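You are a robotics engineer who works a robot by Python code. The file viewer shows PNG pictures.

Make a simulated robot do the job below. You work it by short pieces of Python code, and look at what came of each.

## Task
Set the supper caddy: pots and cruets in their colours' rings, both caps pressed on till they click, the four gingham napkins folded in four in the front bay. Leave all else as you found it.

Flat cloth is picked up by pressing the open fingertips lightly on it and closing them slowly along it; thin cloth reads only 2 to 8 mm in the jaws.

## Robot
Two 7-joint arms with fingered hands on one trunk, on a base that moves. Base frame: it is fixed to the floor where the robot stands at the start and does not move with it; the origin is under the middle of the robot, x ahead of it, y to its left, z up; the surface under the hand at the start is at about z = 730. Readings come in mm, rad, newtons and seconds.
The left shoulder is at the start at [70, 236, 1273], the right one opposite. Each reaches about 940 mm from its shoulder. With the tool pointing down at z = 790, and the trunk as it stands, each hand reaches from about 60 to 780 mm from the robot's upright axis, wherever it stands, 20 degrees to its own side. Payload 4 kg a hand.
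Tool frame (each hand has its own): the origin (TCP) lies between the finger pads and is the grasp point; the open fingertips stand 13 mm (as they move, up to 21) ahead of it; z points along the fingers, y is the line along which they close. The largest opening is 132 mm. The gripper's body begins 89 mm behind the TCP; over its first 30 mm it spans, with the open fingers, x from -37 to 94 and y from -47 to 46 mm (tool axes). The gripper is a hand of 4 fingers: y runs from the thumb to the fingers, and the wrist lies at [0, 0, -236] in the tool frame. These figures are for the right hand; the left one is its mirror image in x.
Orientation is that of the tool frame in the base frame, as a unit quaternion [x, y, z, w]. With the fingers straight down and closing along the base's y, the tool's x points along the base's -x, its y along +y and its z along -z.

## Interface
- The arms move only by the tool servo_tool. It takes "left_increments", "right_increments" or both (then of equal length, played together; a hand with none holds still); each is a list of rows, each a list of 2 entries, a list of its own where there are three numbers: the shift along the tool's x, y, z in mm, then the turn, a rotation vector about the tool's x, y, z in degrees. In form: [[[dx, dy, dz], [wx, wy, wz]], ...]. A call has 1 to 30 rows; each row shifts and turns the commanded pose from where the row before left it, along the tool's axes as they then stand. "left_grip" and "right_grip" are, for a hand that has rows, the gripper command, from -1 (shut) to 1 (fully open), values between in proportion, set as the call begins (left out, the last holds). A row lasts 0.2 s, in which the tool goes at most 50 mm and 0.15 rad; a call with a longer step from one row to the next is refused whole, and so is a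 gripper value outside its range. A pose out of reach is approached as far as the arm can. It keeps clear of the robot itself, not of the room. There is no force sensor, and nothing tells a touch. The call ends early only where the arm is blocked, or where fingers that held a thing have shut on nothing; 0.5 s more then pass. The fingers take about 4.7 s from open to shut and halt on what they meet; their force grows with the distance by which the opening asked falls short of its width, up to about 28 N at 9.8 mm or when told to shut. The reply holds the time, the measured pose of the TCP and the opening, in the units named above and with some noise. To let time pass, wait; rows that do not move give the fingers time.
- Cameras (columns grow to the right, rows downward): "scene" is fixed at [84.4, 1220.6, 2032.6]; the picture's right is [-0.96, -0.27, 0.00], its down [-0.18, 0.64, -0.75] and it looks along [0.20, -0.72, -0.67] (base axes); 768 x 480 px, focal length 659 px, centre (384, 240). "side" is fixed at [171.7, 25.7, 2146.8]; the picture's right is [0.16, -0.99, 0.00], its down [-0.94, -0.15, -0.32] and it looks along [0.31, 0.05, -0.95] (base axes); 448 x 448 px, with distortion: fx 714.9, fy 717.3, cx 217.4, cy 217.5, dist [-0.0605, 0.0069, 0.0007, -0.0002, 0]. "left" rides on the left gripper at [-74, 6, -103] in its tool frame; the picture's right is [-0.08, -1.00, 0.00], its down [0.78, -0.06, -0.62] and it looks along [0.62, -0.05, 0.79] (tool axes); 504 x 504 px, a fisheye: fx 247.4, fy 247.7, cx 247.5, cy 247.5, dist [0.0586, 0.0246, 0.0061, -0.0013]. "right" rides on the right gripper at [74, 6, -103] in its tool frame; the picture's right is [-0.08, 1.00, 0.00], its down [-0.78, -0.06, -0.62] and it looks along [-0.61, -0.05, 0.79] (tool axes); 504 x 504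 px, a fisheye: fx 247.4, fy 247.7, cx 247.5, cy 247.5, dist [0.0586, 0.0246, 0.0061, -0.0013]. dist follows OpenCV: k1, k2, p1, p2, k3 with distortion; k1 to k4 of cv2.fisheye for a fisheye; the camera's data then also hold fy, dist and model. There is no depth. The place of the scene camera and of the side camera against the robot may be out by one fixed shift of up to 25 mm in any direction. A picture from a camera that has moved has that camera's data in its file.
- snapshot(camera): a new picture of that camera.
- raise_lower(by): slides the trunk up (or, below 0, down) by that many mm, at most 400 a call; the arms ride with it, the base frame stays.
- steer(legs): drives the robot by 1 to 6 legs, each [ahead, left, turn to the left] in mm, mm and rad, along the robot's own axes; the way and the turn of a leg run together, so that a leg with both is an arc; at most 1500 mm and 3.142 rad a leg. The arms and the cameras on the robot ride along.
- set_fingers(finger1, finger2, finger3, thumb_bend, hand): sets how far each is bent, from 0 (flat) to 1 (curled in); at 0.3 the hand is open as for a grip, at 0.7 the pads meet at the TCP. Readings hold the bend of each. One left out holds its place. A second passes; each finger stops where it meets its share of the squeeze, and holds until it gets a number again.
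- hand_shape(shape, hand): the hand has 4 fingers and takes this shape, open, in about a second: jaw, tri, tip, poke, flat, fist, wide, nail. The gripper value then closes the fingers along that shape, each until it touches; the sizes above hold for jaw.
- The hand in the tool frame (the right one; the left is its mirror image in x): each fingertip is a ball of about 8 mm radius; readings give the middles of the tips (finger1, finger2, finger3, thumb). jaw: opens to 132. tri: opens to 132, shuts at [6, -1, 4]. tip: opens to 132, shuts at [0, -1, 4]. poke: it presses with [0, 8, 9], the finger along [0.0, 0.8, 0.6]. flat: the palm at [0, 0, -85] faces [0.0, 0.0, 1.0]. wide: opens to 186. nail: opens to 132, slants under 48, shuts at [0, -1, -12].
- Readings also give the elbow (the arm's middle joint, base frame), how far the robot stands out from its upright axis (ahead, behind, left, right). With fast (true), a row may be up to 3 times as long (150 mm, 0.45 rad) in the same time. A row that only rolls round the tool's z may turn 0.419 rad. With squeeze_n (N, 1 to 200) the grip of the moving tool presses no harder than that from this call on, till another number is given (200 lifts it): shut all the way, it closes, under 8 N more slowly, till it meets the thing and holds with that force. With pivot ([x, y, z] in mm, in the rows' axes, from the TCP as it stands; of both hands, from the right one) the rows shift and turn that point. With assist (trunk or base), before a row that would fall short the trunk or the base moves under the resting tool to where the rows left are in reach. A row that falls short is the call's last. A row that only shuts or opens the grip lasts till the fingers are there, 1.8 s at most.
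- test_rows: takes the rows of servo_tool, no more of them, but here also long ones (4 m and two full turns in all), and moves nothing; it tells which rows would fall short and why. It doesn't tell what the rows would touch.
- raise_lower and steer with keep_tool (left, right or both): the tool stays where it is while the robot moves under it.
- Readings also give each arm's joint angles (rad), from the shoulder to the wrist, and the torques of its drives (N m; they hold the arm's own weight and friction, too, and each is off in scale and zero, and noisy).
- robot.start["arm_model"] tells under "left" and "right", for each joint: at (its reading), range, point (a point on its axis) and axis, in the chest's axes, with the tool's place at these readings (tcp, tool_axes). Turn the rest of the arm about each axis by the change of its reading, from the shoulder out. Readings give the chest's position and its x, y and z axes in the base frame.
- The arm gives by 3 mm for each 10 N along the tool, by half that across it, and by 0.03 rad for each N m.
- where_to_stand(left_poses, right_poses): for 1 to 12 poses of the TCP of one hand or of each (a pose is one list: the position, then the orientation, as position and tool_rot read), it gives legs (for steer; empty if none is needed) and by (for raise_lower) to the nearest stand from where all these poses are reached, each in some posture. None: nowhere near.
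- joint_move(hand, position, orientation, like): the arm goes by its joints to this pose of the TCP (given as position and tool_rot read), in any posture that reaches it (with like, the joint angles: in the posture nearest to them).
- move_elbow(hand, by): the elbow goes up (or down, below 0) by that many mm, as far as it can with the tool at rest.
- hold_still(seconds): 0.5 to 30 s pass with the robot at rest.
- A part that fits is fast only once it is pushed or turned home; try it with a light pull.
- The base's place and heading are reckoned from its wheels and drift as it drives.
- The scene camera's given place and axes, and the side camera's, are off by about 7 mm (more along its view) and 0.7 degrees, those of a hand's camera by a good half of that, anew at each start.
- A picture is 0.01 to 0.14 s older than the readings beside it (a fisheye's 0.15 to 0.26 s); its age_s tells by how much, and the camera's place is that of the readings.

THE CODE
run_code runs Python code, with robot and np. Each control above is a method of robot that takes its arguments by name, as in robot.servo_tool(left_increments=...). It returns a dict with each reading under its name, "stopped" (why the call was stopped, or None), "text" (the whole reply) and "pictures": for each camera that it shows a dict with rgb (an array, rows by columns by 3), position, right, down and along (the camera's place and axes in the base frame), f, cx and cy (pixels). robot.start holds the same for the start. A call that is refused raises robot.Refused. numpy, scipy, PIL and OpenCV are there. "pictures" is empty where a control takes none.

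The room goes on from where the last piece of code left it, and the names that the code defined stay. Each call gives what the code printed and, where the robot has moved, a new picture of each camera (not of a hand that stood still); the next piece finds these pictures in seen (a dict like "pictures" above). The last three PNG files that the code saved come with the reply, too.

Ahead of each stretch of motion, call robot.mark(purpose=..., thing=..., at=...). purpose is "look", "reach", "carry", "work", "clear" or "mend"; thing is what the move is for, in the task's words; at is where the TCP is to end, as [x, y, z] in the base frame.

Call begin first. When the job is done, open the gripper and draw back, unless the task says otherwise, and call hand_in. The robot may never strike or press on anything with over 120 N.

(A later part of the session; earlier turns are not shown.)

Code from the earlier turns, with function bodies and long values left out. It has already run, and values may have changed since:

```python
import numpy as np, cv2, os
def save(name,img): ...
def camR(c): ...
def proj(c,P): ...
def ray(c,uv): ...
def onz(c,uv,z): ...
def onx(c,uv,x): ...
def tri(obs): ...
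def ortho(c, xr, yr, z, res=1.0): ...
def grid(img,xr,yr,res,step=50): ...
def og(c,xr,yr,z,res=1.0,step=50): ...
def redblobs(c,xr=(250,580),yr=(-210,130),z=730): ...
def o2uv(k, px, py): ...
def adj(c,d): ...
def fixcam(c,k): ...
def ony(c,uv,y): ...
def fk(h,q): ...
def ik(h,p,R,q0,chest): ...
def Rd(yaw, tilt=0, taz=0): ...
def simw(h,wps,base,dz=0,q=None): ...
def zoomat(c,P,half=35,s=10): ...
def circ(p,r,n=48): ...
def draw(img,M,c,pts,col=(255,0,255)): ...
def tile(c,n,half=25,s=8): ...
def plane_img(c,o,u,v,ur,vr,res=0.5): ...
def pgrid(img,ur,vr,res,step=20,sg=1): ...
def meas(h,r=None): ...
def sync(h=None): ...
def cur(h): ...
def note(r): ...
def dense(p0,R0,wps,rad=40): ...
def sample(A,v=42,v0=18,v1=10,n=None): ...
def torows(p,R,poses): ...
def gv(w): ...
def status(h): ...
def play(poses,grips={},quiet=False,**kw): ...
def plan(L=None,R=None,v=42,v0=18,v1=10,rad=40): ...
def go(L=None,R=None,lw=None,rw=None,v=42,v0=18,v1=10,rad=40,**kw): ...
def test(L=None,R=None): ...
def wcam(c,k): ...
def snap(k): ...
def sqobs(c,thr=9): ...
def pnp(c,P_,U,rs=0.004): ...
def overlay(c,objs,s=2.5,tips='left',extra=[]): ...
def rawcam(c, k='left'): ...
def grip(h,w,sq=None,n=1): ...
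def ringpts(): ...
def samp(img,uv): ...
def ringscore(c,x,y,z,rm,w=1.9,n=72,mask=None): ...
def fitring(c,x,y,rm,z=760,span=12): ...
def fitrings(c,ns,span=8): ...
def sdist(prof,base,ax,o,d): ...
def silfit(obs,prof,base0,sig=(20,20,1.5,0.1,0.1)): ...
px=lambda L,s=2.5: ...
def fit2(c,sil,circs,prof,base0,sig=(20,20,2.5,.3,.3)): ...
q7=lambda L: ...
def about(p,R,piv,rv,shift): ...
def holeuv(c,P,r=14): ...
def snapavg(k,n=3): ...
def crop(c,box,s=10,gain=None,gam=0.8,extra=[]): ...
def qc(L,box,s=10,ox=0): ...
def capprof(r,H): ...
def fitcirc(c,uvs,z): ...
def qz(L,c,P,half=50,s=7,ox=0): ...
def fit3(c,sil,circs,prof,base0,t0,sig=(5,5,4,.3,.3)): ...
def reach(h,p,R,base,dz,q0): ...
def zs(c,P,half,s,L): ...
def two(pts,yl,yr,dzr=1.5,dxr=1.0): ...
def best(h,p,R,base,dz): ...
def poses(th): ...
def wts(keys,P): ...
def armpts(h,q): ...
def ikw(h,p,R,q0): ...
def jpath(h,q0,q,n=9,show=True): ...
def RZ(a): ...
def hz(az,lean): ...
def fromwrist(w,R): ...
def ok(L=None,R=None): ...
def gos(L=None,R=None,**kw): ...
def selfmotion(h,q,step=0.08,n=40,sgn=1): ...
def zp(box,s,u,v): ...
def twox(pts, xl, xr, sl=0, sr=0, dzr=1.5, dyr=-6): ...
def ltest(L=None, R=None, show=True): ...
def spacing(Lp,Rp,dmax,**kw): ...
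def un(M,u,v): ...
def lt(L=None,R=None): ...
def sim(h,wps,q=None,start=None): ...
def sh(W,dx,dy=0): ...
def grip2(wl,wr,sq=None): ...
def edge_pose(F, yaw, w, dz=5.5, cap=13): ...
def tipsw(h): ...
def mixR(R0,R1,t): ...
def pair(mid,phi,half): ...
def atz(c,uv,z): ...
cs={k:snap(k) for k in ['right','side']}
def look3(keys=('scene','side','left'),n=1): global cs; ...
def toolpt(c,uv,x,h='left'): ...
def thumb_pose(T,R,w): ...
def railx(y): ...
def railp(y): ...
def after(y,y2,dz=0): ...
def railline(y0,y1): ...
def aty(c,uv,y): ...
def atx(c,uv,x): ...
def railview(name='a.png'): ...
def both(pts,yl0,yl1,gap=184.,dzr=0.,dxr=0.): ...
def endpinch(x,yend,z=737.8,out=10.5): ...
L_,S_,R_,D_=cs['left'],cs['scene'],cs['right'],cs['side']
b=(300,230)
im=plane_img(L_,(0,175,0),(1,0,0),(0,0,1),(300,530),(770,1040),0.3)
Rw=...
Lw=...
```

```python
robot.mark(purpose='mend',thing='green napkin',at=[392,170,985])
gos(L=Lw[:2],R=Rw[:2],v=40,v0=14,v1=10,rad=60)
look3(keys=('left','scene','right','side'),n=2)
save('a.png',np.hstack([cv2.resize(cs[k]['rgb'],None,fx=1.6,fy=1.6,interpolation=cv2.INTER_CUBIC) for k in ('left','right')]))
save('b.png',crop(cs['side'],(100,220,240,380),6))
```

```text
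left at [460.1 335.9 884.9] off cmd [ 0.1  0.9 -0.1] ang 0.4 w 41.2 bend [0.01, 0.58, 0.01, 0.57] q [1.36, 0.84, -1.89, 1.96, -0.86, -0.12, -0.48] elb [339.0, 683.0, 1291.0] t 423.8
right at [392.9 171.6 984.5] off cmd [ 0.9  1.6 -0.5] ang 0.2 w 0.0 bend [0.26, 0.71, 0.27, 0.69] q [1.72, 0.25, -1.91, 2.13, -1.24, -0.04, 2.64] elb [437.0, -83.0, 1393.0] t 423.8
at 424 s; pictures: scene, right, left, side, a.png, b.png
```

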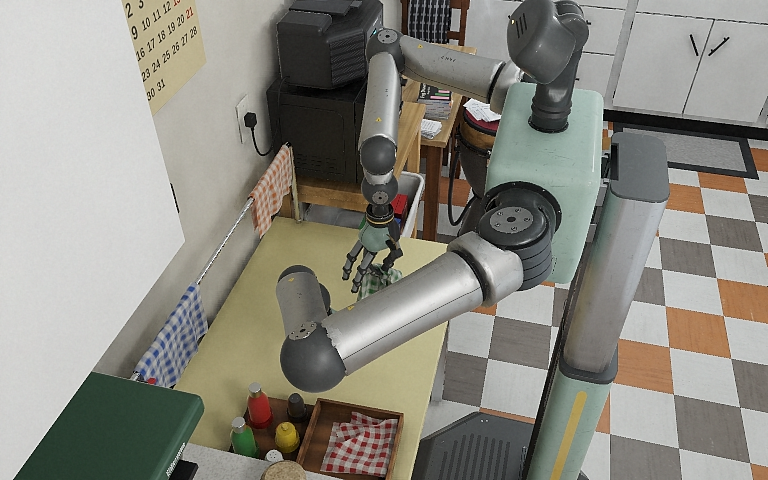

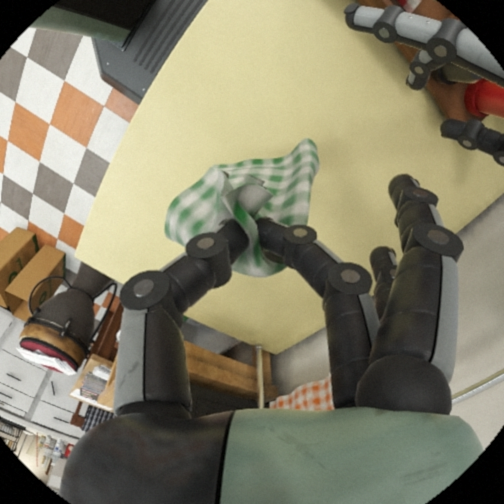

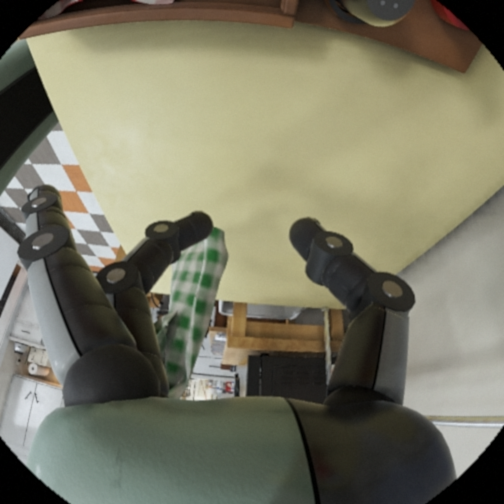

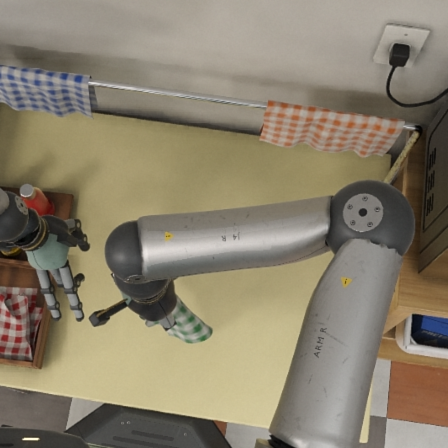

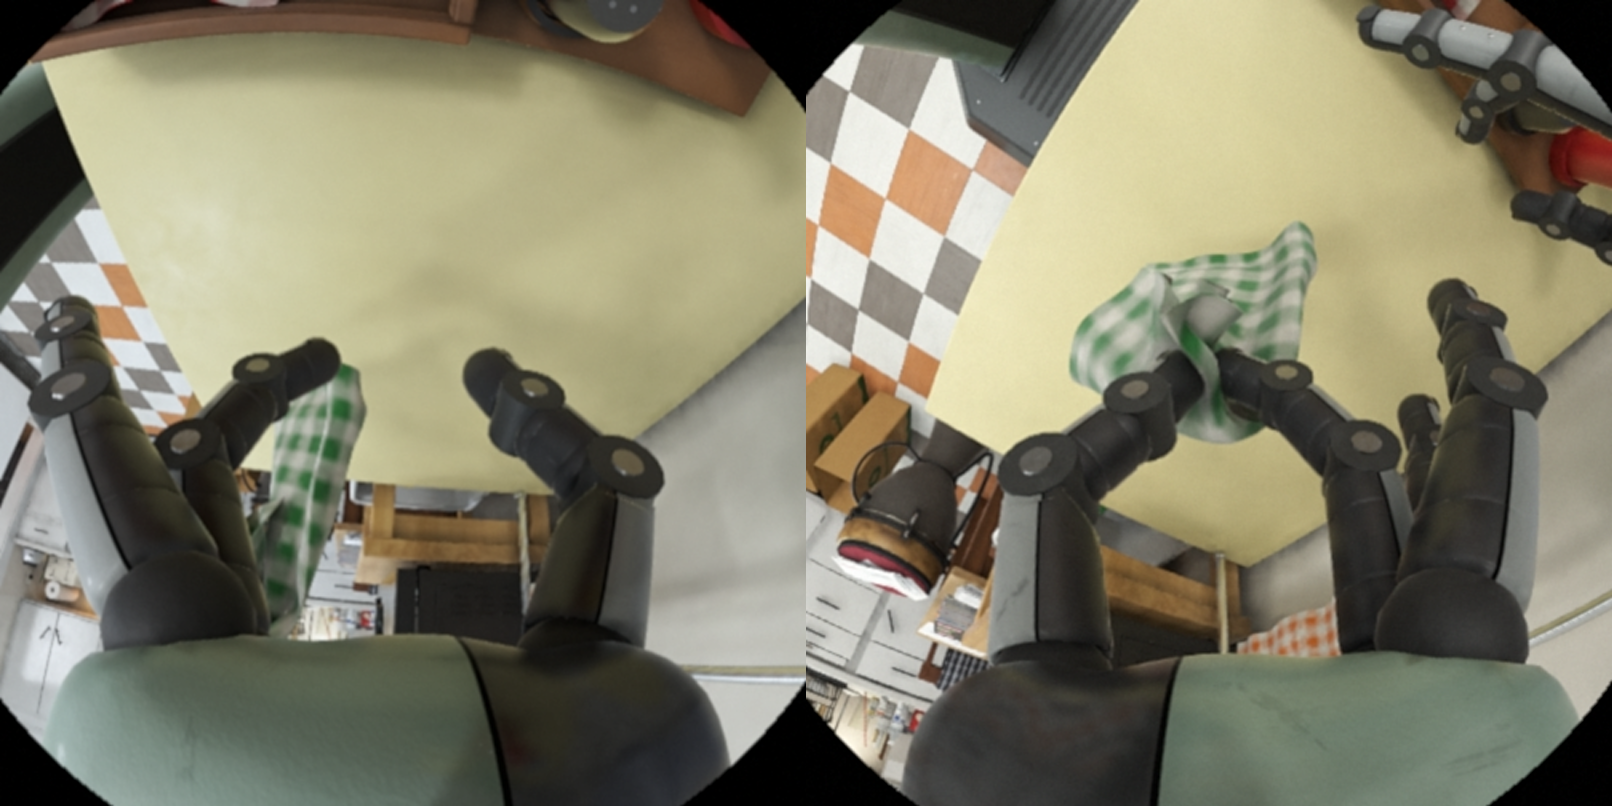

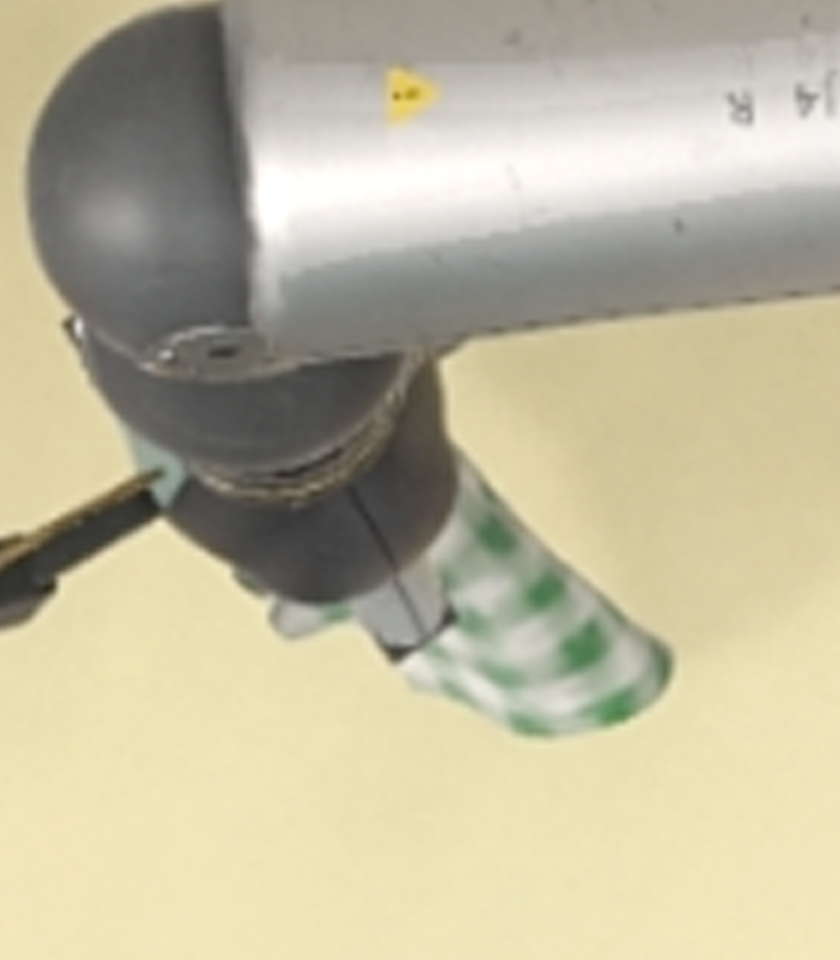

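```python
Rw=[((418,150,935),Rd(-45)),((495,88,838),Rd(-45)),((530,55,800),Rd(-45))]
Lw=[((472,310,860),Rd(100,8,270)),((478,275,830),Rd(105))]
robot.mark(purpose='mend',thing='green napkin',at=[530,55,800])
gos(L=Lw,R=Rw,v=24,v0=12,v1=8,rad=40)
look3(keys=('left','scene','right','side'),n=3)
save('a.png',np.hstack([cv2.resize(cs[k]['rgb'],None,fx=1.6,fy=1.6,interpolation=cv2.INTER_CUBIC) for k in ('left','right')]))
save('b.png',np.hstack([og(cs[k],(320,580),(20,280),735,0.5,20) for k in ('left','right','side')]))
```

```text
left at [478.3 275.6 829.8] off cmd [ 0.3  0.6 -0.2] ang 0.2 w 41.2 bend [0.01, 0.58, 0.01, 0.57] q [1.33, 0.35, -1.93, 1.65, -1.14, -0.26, -0.02] elb [418.0, 534.0, 1263.0] t 427.7
right at [530.9  55.7 799.8] off cmd [ 0.9  0.7 -0.2] ang 0.3 w 0.0 bend [0.26, 0.71, 0.27, 0.69] q [1.42, 0.39, -2.15, 1.49, -0.93, -0.1, 1.9] elb [420.0, -135.0, 1285.0] t 427.7
at 428 s; pictures: scene, right, left, side, a.png, b.png
```

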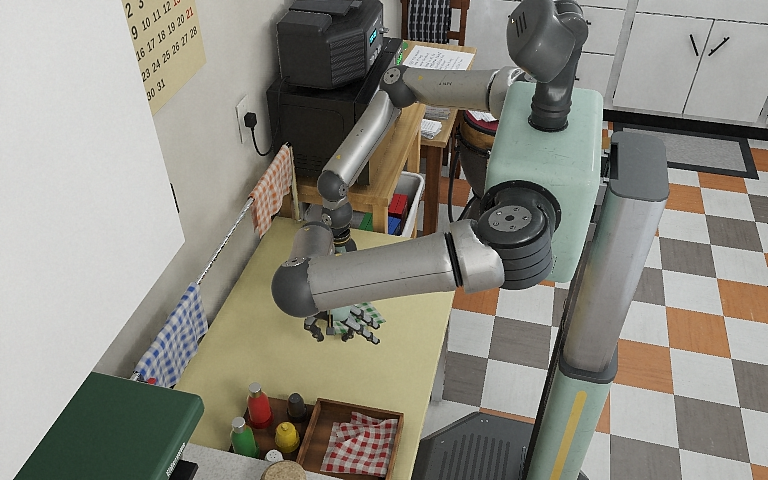

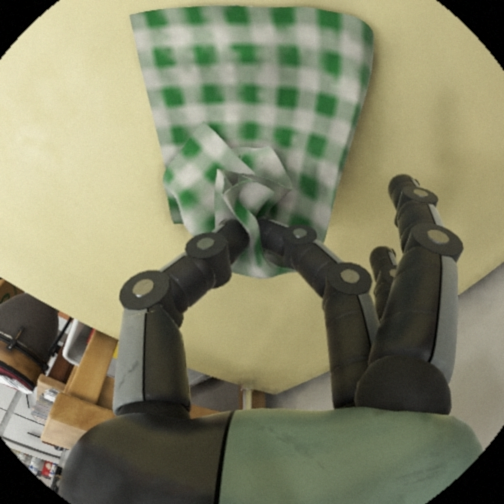

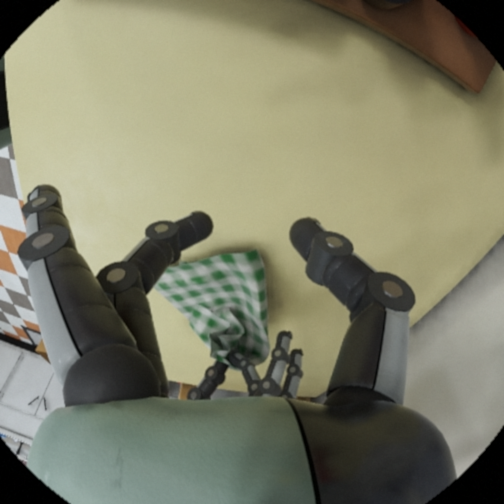

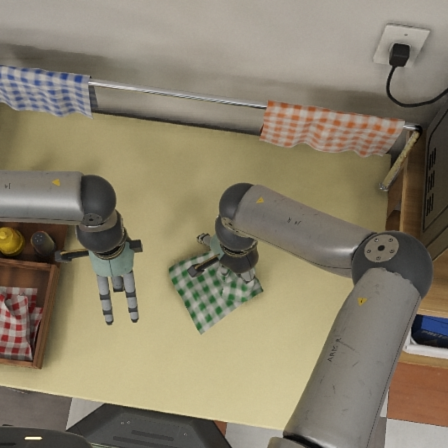

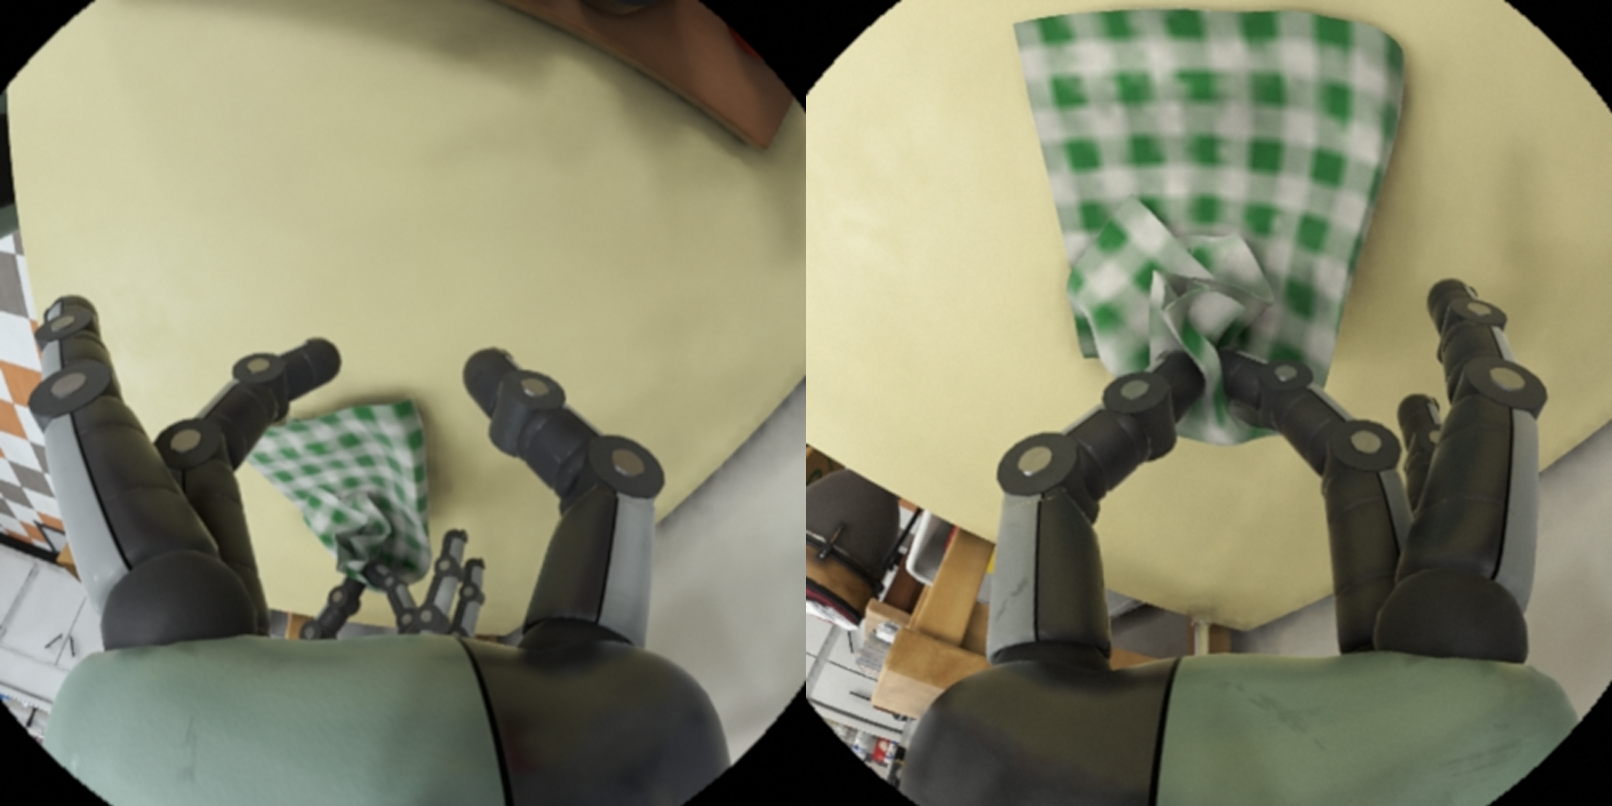

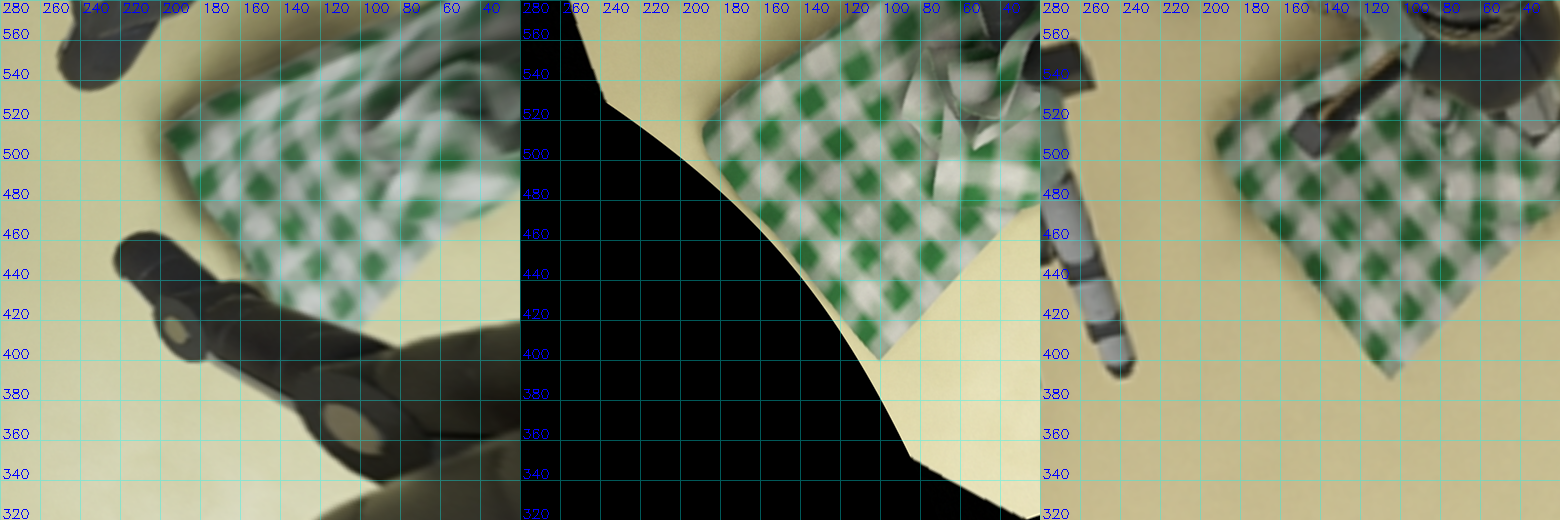

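```python
Rw=[((560,45,800),Rd(35)),((590,20,790),Rd(115))]
Lw=[((495,235,815),Rd(115)),((512,185,795),Rd(123))]
robot.mark(purpose='mend',thing='green napkin',at=[512,185,795])
gos(L=Lw,R=Rw,lw=32,v=42,v0=14,v1=10,rad=60)
look3(keys=('left','right','side'),n=3)
save('a.png',np.hstack([cv2.resize(cs[k]['rgb'],None,fx=1.6,fy=1.6,interpolation=cv2.INTER_CUBIC) for k in ('left','right')]))
save('b.png',og(cs['left'],(390,590),(60,230),740,0.22,20))
```

```text
left at [512.  185.5 794.3] off cmd [ 0.   0.5 -0.7] ang 0.3 w 32.0 bend [0.02, 0.6, 0.01, 0.6] q [1.23, 0.06, -1.88, 1.24, -1.15, -0.23, 0.19] elb [419.0, 433.0, 1226.0] t 433.3
right at [591.1  20.8 790.3] off cmd [1.1 0.8 0.3] ang 0.4 w 0.0 bend [0.26, 0.71, 0.27, 0.69] q [1.44, 0.34, -2.24, 1.26, -0.84, 0.07, -1.0] elb [425.0, -120.0, 1289.0] t 433.3
at 433 s; pictures: scene, right, left, side, a.png, b.png
```

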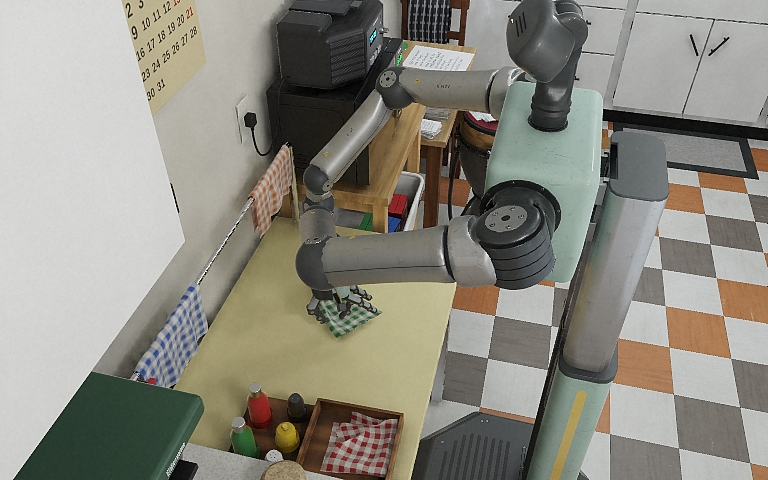

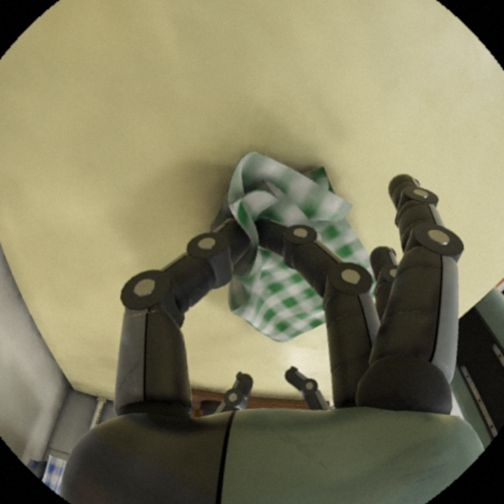

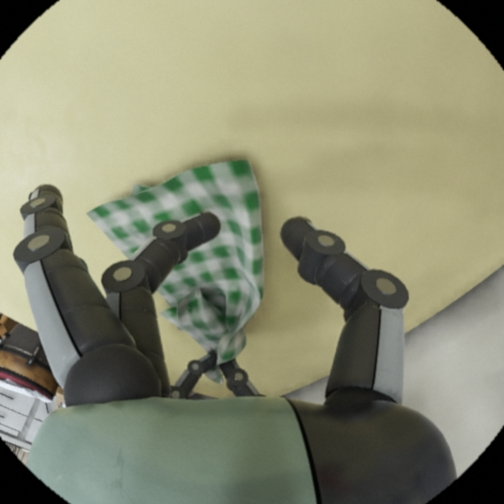

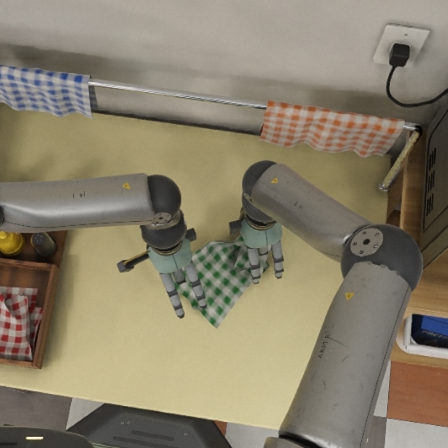

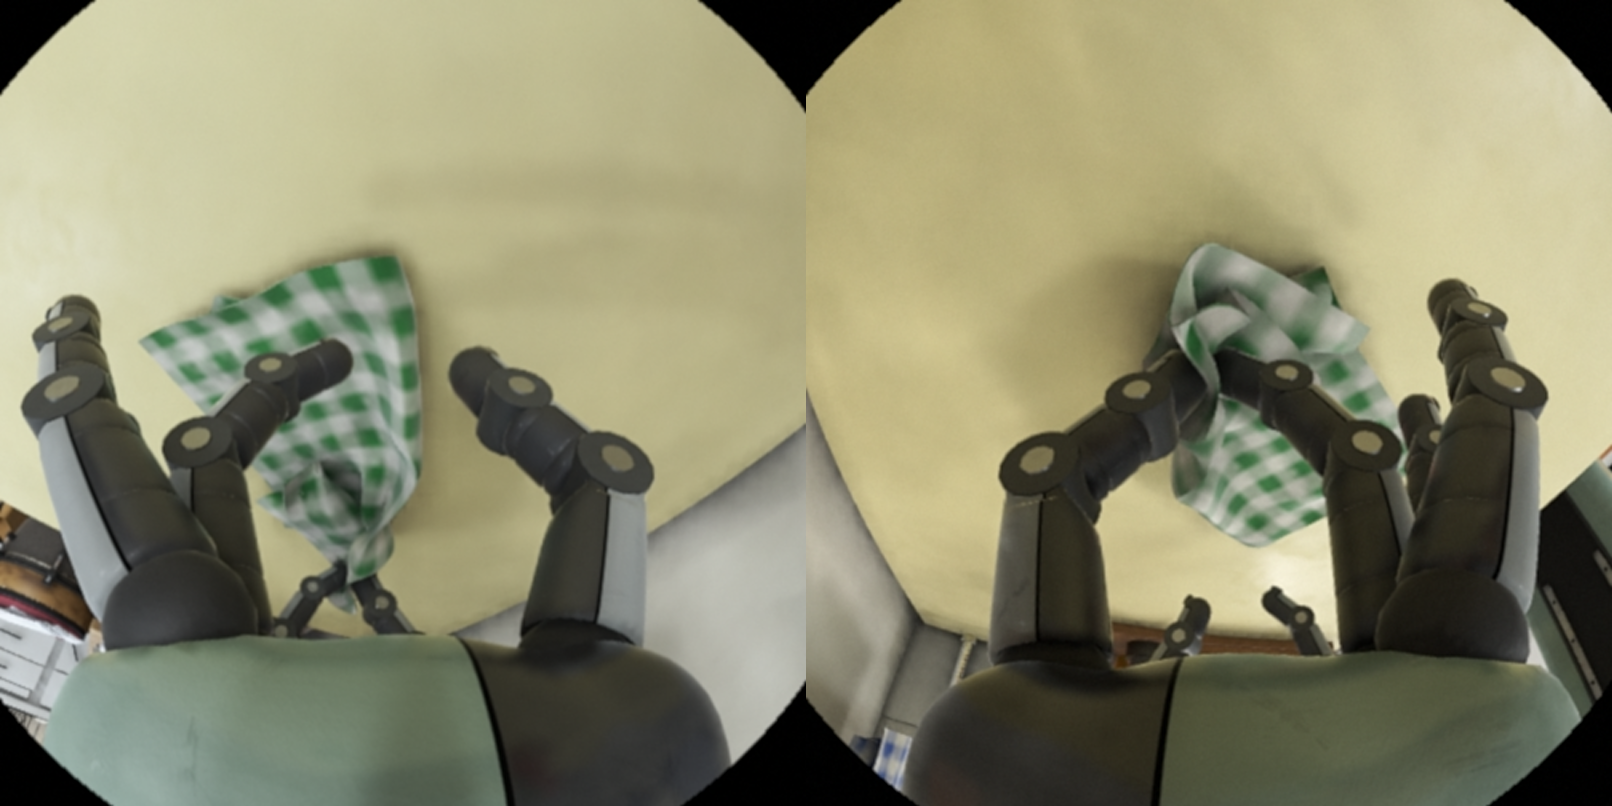

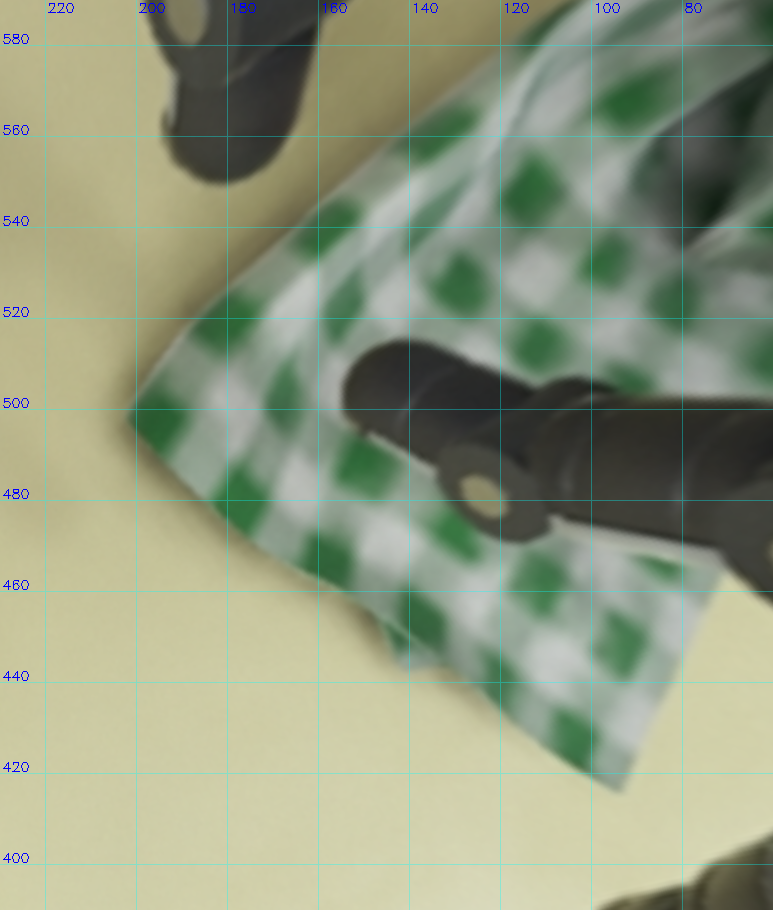

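```python
Rk=Rd(127)
robot.mark(purpose='mend',thing='green napkin',at=[507,170,740])
gos(L=[((507,170,760),Rk),((507,170,740.3),Rk)],v=16,v0=10,v1=4); tipsw('left')
look3(keys=('left',),n=2); A=crop(cs['left'],(100,100,390,340),2.7)
grip('left',0,20); tipsw('left')
look3(keys=('left',),n=2)
save('a.png',np.hstack([A,crop(cs['left'],(100,100,390,340),2.7)]))
```

```text
left at [506.3 170.1 741.3] off cmd [-0.7  0.1  1. ] ang 0.4 w 32.4 bend [0.02, 0.61, 0.01, 0.6] q [1.12, -0.03, -1.91, 1.03, -1.07, -0.23, 0.15] elb [401.0, 403.0, 1194.0] t 434.8
tool [-0.2 22.8  5. ] [  0.3 -24.9   3.1] world F [487.9 156.6 736.4] T [526.4 184.7 738.1]
left grip -> 1.2 [0.13, 0.7, 0.13, 0.7] None t 437.3
tool [0.2 9.  4.9] [-0.3 -7.6  2.7] world F [500.4 164.6 736.7] T [513.4 174.9 738.9]
at 437 s; pictures: scene, left, side, a.png
```

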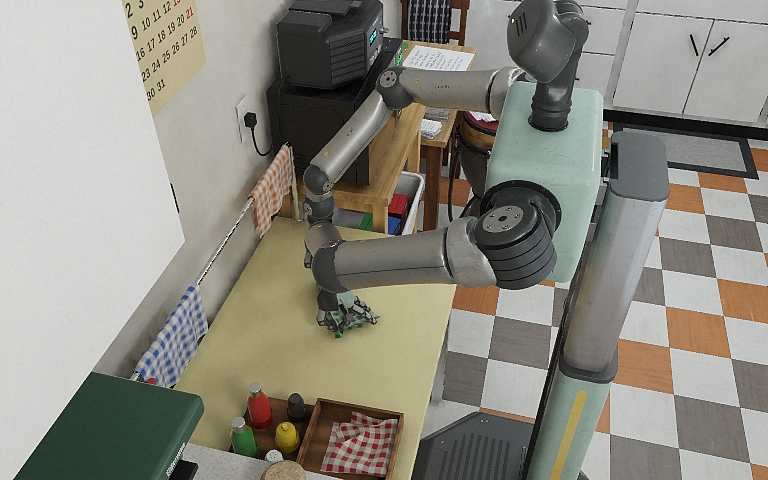

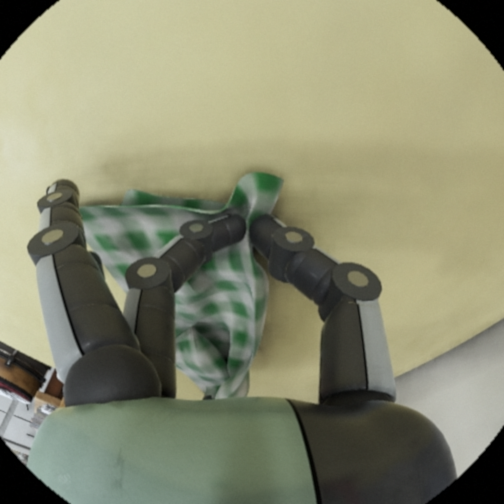

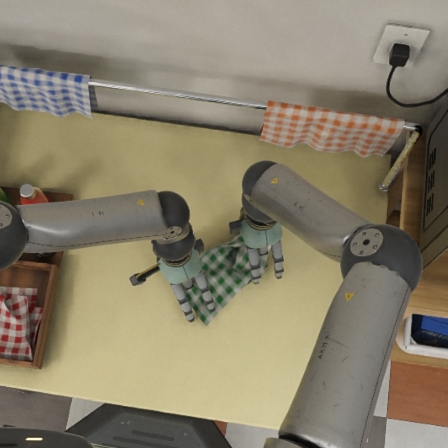

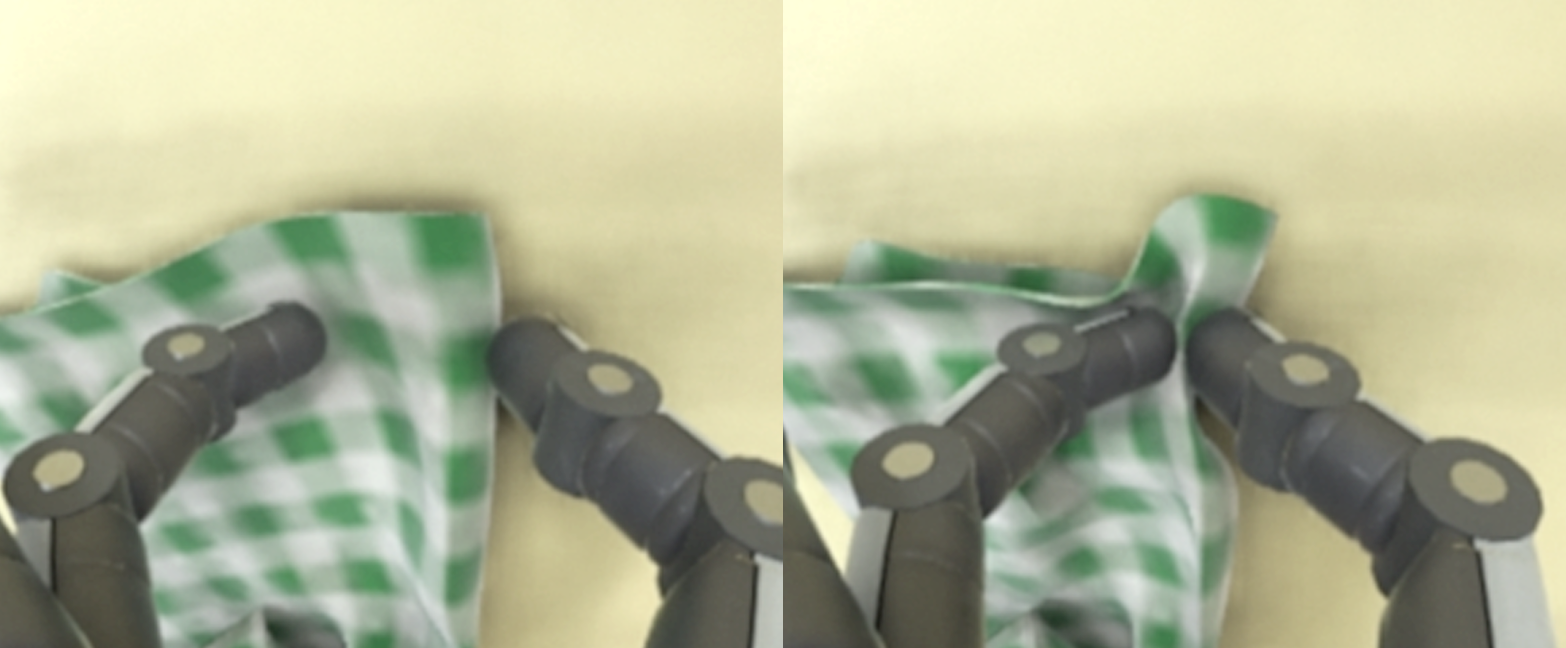

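```python
Lw=[((505,185,825),Rd(118)),((480,275,910),Rd(90))]
Rw=[((575,20,850),Rd(112)),((482,90,911),Rd(90))]
robot.mark(purpose='mend',thing='green napkin',at=[480,275,910])
assert ok(Lw,Rw)
play(spacing(Lw,Rw,185,v=26,v0=10,v1=8,rad=40))
look3(keys=('left','right','scene','side'),n=3)
save('a.png',np.hstack([crop(cs['left'],(130,90,380,410),3),crop(cs['right'],(130,90,380,410),3)]))
save('b.png',crop(cs['scene'],(280,240,400,380),7))
```

```text
left at [480.4 276.4 909.5] off cmd [ 0.4  1.4 -0.5] ang 0.3 w 1.2 bend [0.26, 0.7, 0.27, 0.7] q [1.48, 0.39, -1.87, 1.81, -1.26, -0.17, -0.16] elb [424.0, 547.0, 1313.0] t 440.1
right at [483.1  91.5 911.3] off cmd [1.1 1.5 0.3] ang 0.2 w 0.0 bend [0.26, 0.71, 0.27, 0.69] q [1.6, 0.44, -2.04, 1.87, -1.13, -0.1, -0.17] elb [422.0, -149.0, 1349.0] t 440.1
at 441 s; pictures: scene, right, left, side, a.png, b.png
```

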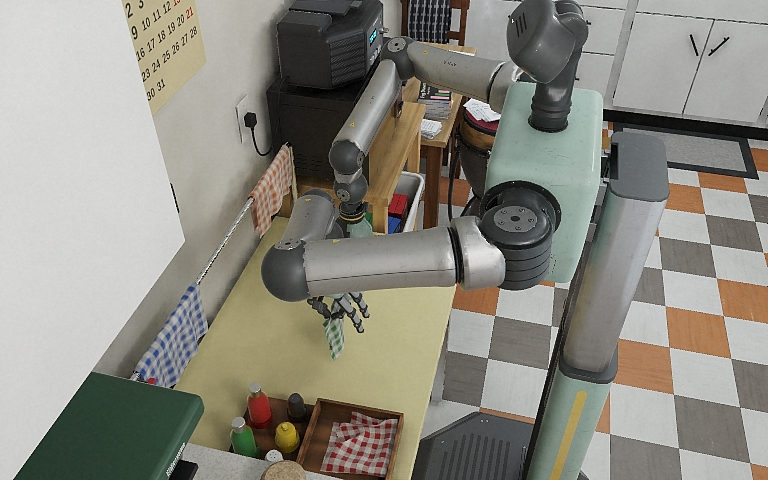

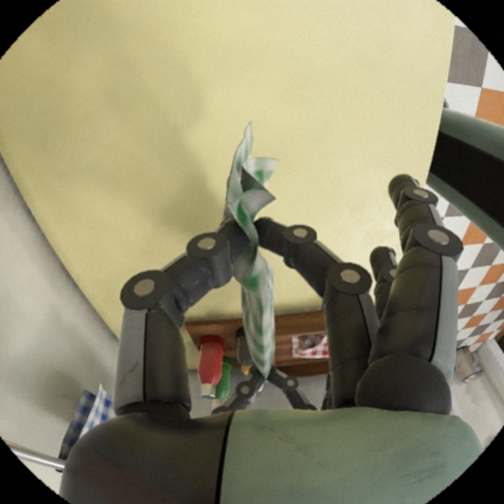

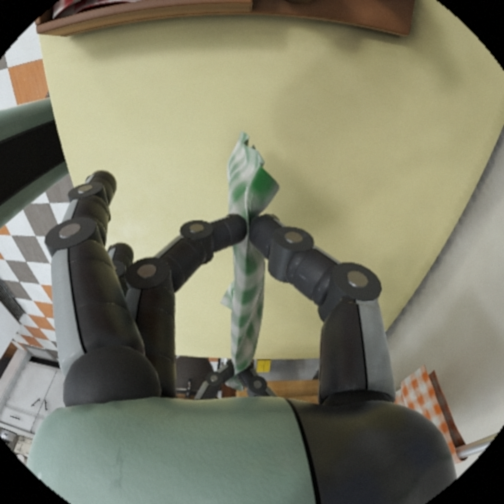

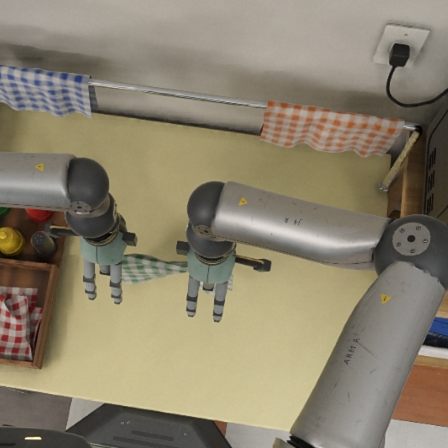

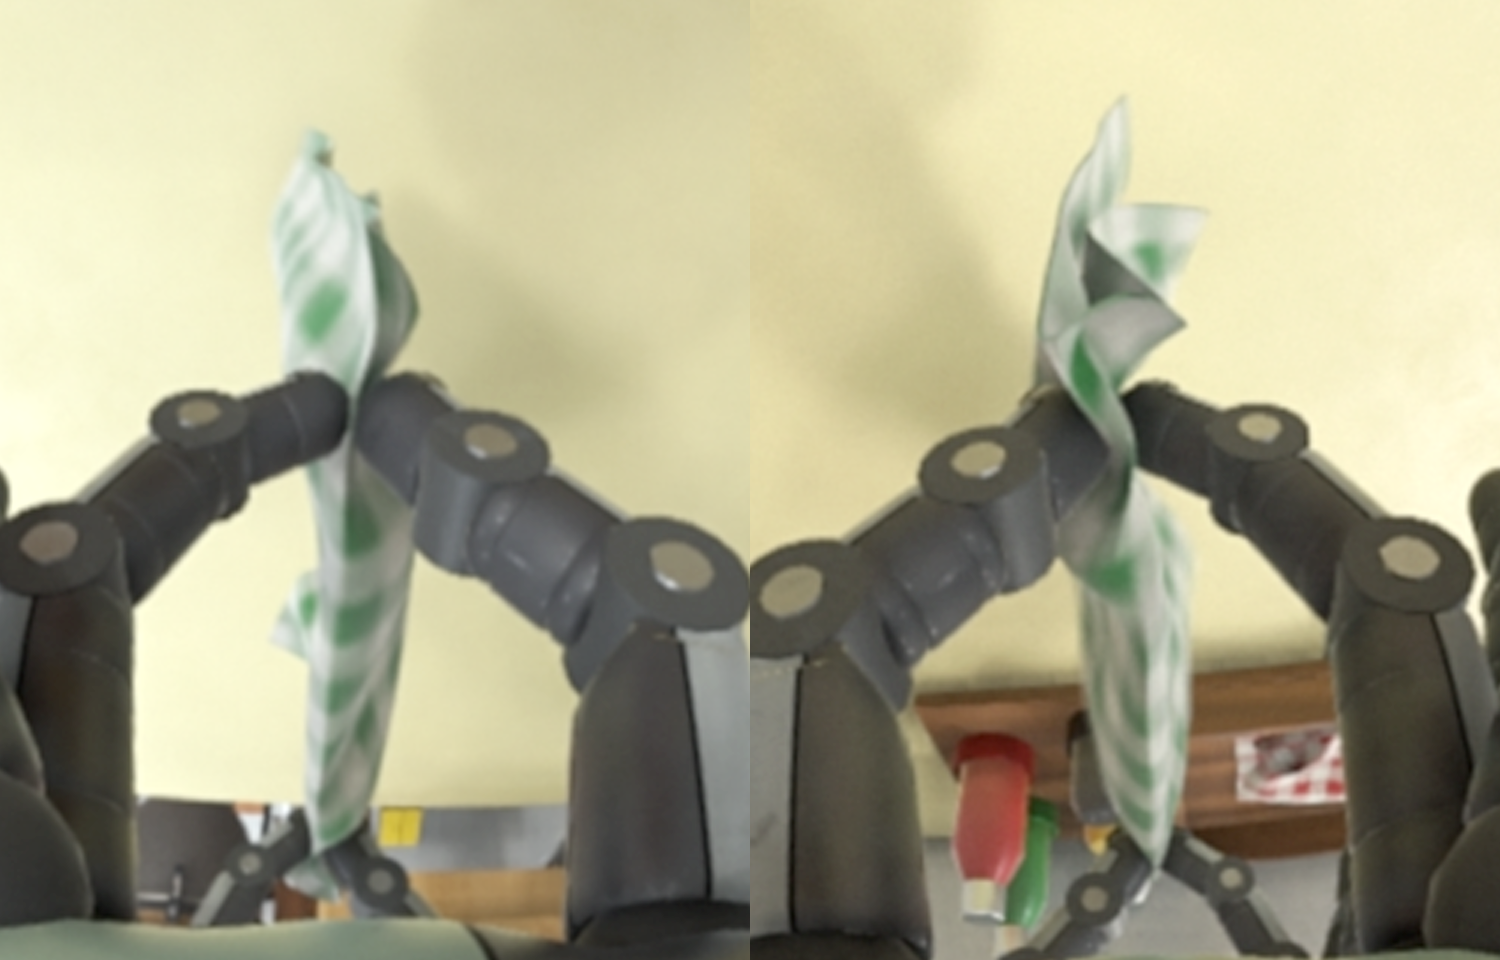

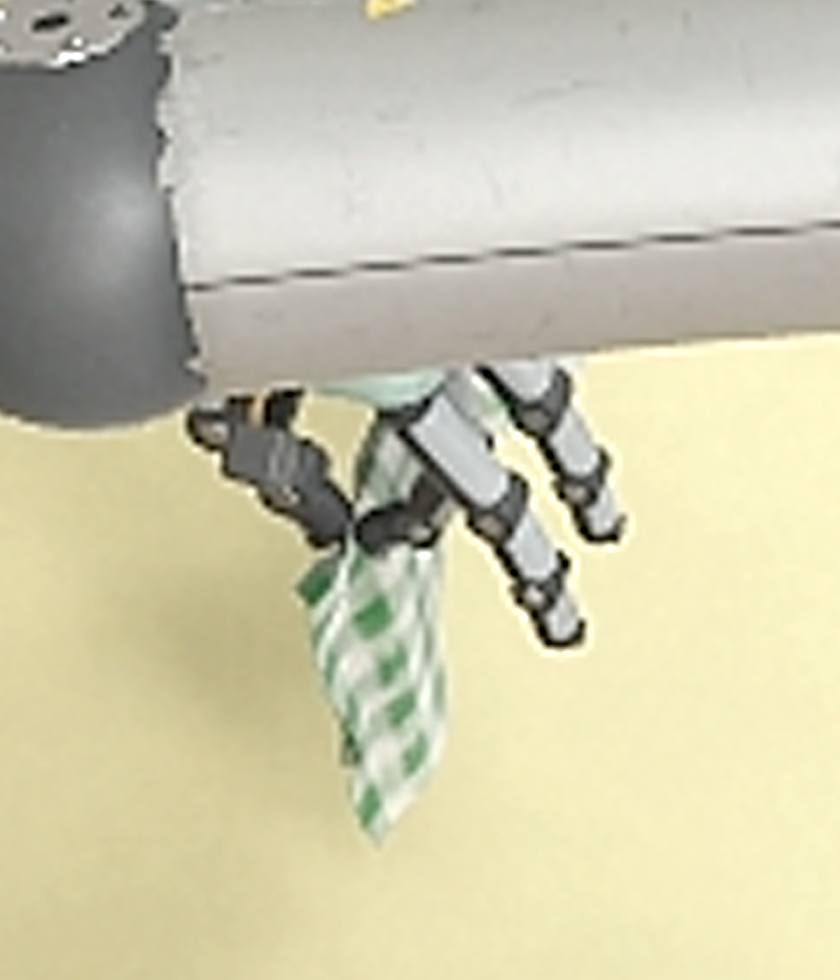

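```python
def Rb(t): return Rd(90,t,180)
Lw1=[((370,360,935),Rb(8)),((258,420,928),Rb(15))]
Rw1=[((370,176,905),Rb(8)),((258,239,884),Rb(15))]
Lw2=[((262,420,897),Rb(15)),((305,420,891),Rb(15)),((362,417,868),Rb(15)),((405,413,828),Rb(15)),((425,410,798),Rb(15))]
Rw2=[((262,239,848),Rb(15)),((305,239,843),Rb(15)),((362,240,820),Rb(15)),((405,241,780),Rb(15)),((425,242,751),Rb(15))]
print(ltest(Lw1+Lw2,Rw1+Rw2)); sim('left',Lw1+Lw2); sim('right',Rw1+Rw2);
```

```text
every row is in reach
True
[370, 360, 935] err 0 [1.5, 0.68, -1.89, 2.18, -1.32, -0.11, -0.09] elb [384, 629, 1325] wr [422, 361, 1245]
[258, 420, 928] err 0 [1.45, 0.91, -1.98, 2.43, -1.31, -0.16, -0.09] elb [329, 689, 1313] wr [352, 421, 1228]
[262, 420, 897] err 0 [1.38, 0.89, -2.01, 2.34, -1.26, -0.23, -0.16] elb [331, 685, 1296] wr [360, 423, 1195]
[305, 420, 891] err 0 [1.4, 0.86, -1.98, 2.22, -1.26, -0.15, -0.25] elb [340, 677, 1300] wr [397, 423, 1191]
[362, 417, 868] err 0 [1.39, 0.78, -1.98, 1.99, -1.23, -0.08, -0.38] elb [358, 656, 1294] wr [449, 419, 1170]
[405, 413, 828] err 0 [1.34, 0.67, -1.99, 1.76, -1.17, -0.05, -0.51] elb [375, 628, 1276] wr [490, 415, 1131]
[425, 410, 798] err 0 [1.3, 0.61, -2.01, 1.61, -1.13, -0.03, -0.58] elb [383, 608, 1260] wr [508, 411, 1102]
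[370, 176, 905] err 0 [1.51, 0.22, -1.97, 1.94, -1.19, -0.06, 0.13] elb [442, -84, 1321] wr [419, 177, 1216]
[258, 239, 884] err 0 [1.37, 0.01, -1.96, 1.95, -1.19, -0.08, 0.34] elb [436, -11, 1273] wr [345, 241, 1186]
[262, 239, 848] err 0 [1.31, -0.0, -2.02, 1.86, -1.14, -0.12, 0.26] elb [431, -9, 1253] wr [352, 241, 1149]
[305, 239, 843] err 0 [1.34, 0.01, -2.02, 1.75, -1.12, -0.05, 0.15] elb [433, -14, 1261] wr [390, 239, 1146]
[362, 240, 820] err 0 [1.34, -0.01, -2.05, 1.54, -1.09, 0.04, -0.02] elb [432, -8, 1260] wr [440, 240, 1125]
[405, 241, 780] err 0 [1.29, -0.07, -2.12, 1.28, -1.04, 0.13, -0.18] elb [424, 14, 1242] wr [477, 243, 1086]
[425, 242, 751] err 0 [1.23, -0.13, -2.17, 1.1, -1.01, 0.19, -0.26] elb [414, 33, 1225] wr [492, 246, 1058]
at 441 s; pictures: scene, side
```

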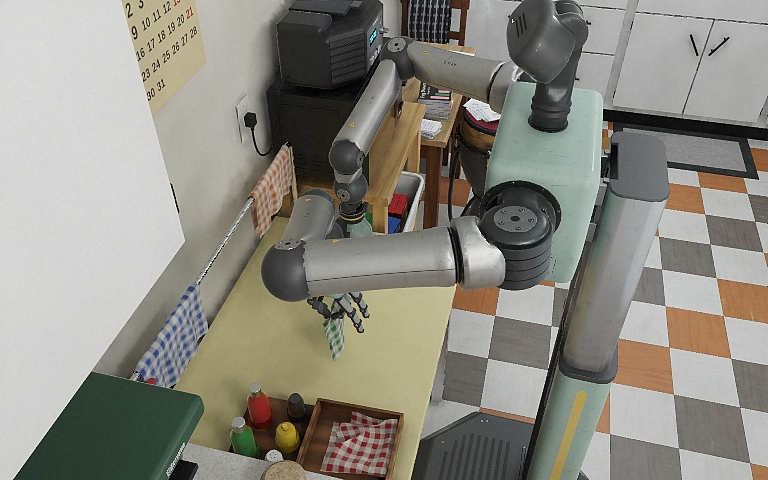

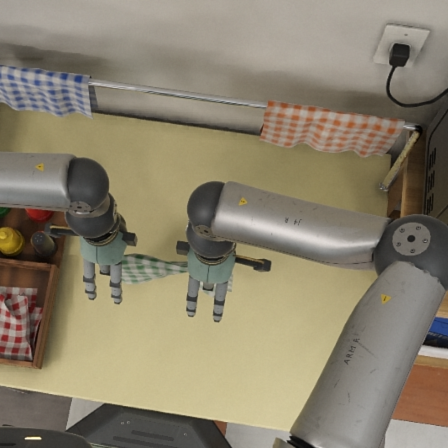

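```python
robot.mark(purpose='carry',thing='green napkin',at=[258,420,928])
gos(L=Lw1,R=Rw1,v=32,v0=10,v1=8,rad=50)
look3(keys=('left','right','scene','side'),n=3)
save('a.png',np.hstack([crop(cs['left'],(110,60,390,410),2.8),crop(cs['right'],(110,60,390,410),2.8)]))
save('b.png',crop(cs['scene'],(350,300,480,450),6))
```

```text
left at [258.4 420.2 927.8] off cmd [ 0.4  0.2 -0.2] ang 0.2 w 2.0 bend [0.26, 0.7, 0.27, 0.7] q [1.51, 0.87, -2.05, 2.44, -1.26, -0.17, -0.06] elb [336.0, 692.0, 1323.0] t 444.8
right at [258.7 240.7 883.7] off cmd [ 0.7  1.7 -0.3] ang 0.2 w 0.0 bend [0.26, 0.71, 0.27, 0.69] q [1.36, 0.02, -1.95, 1.96, -1.2, -0.09, 0.35] elb [433.0, -4.0, 1270.0] t 444.8
at 445 s; pictures: scene, right, left, side, a.png, b.png
```

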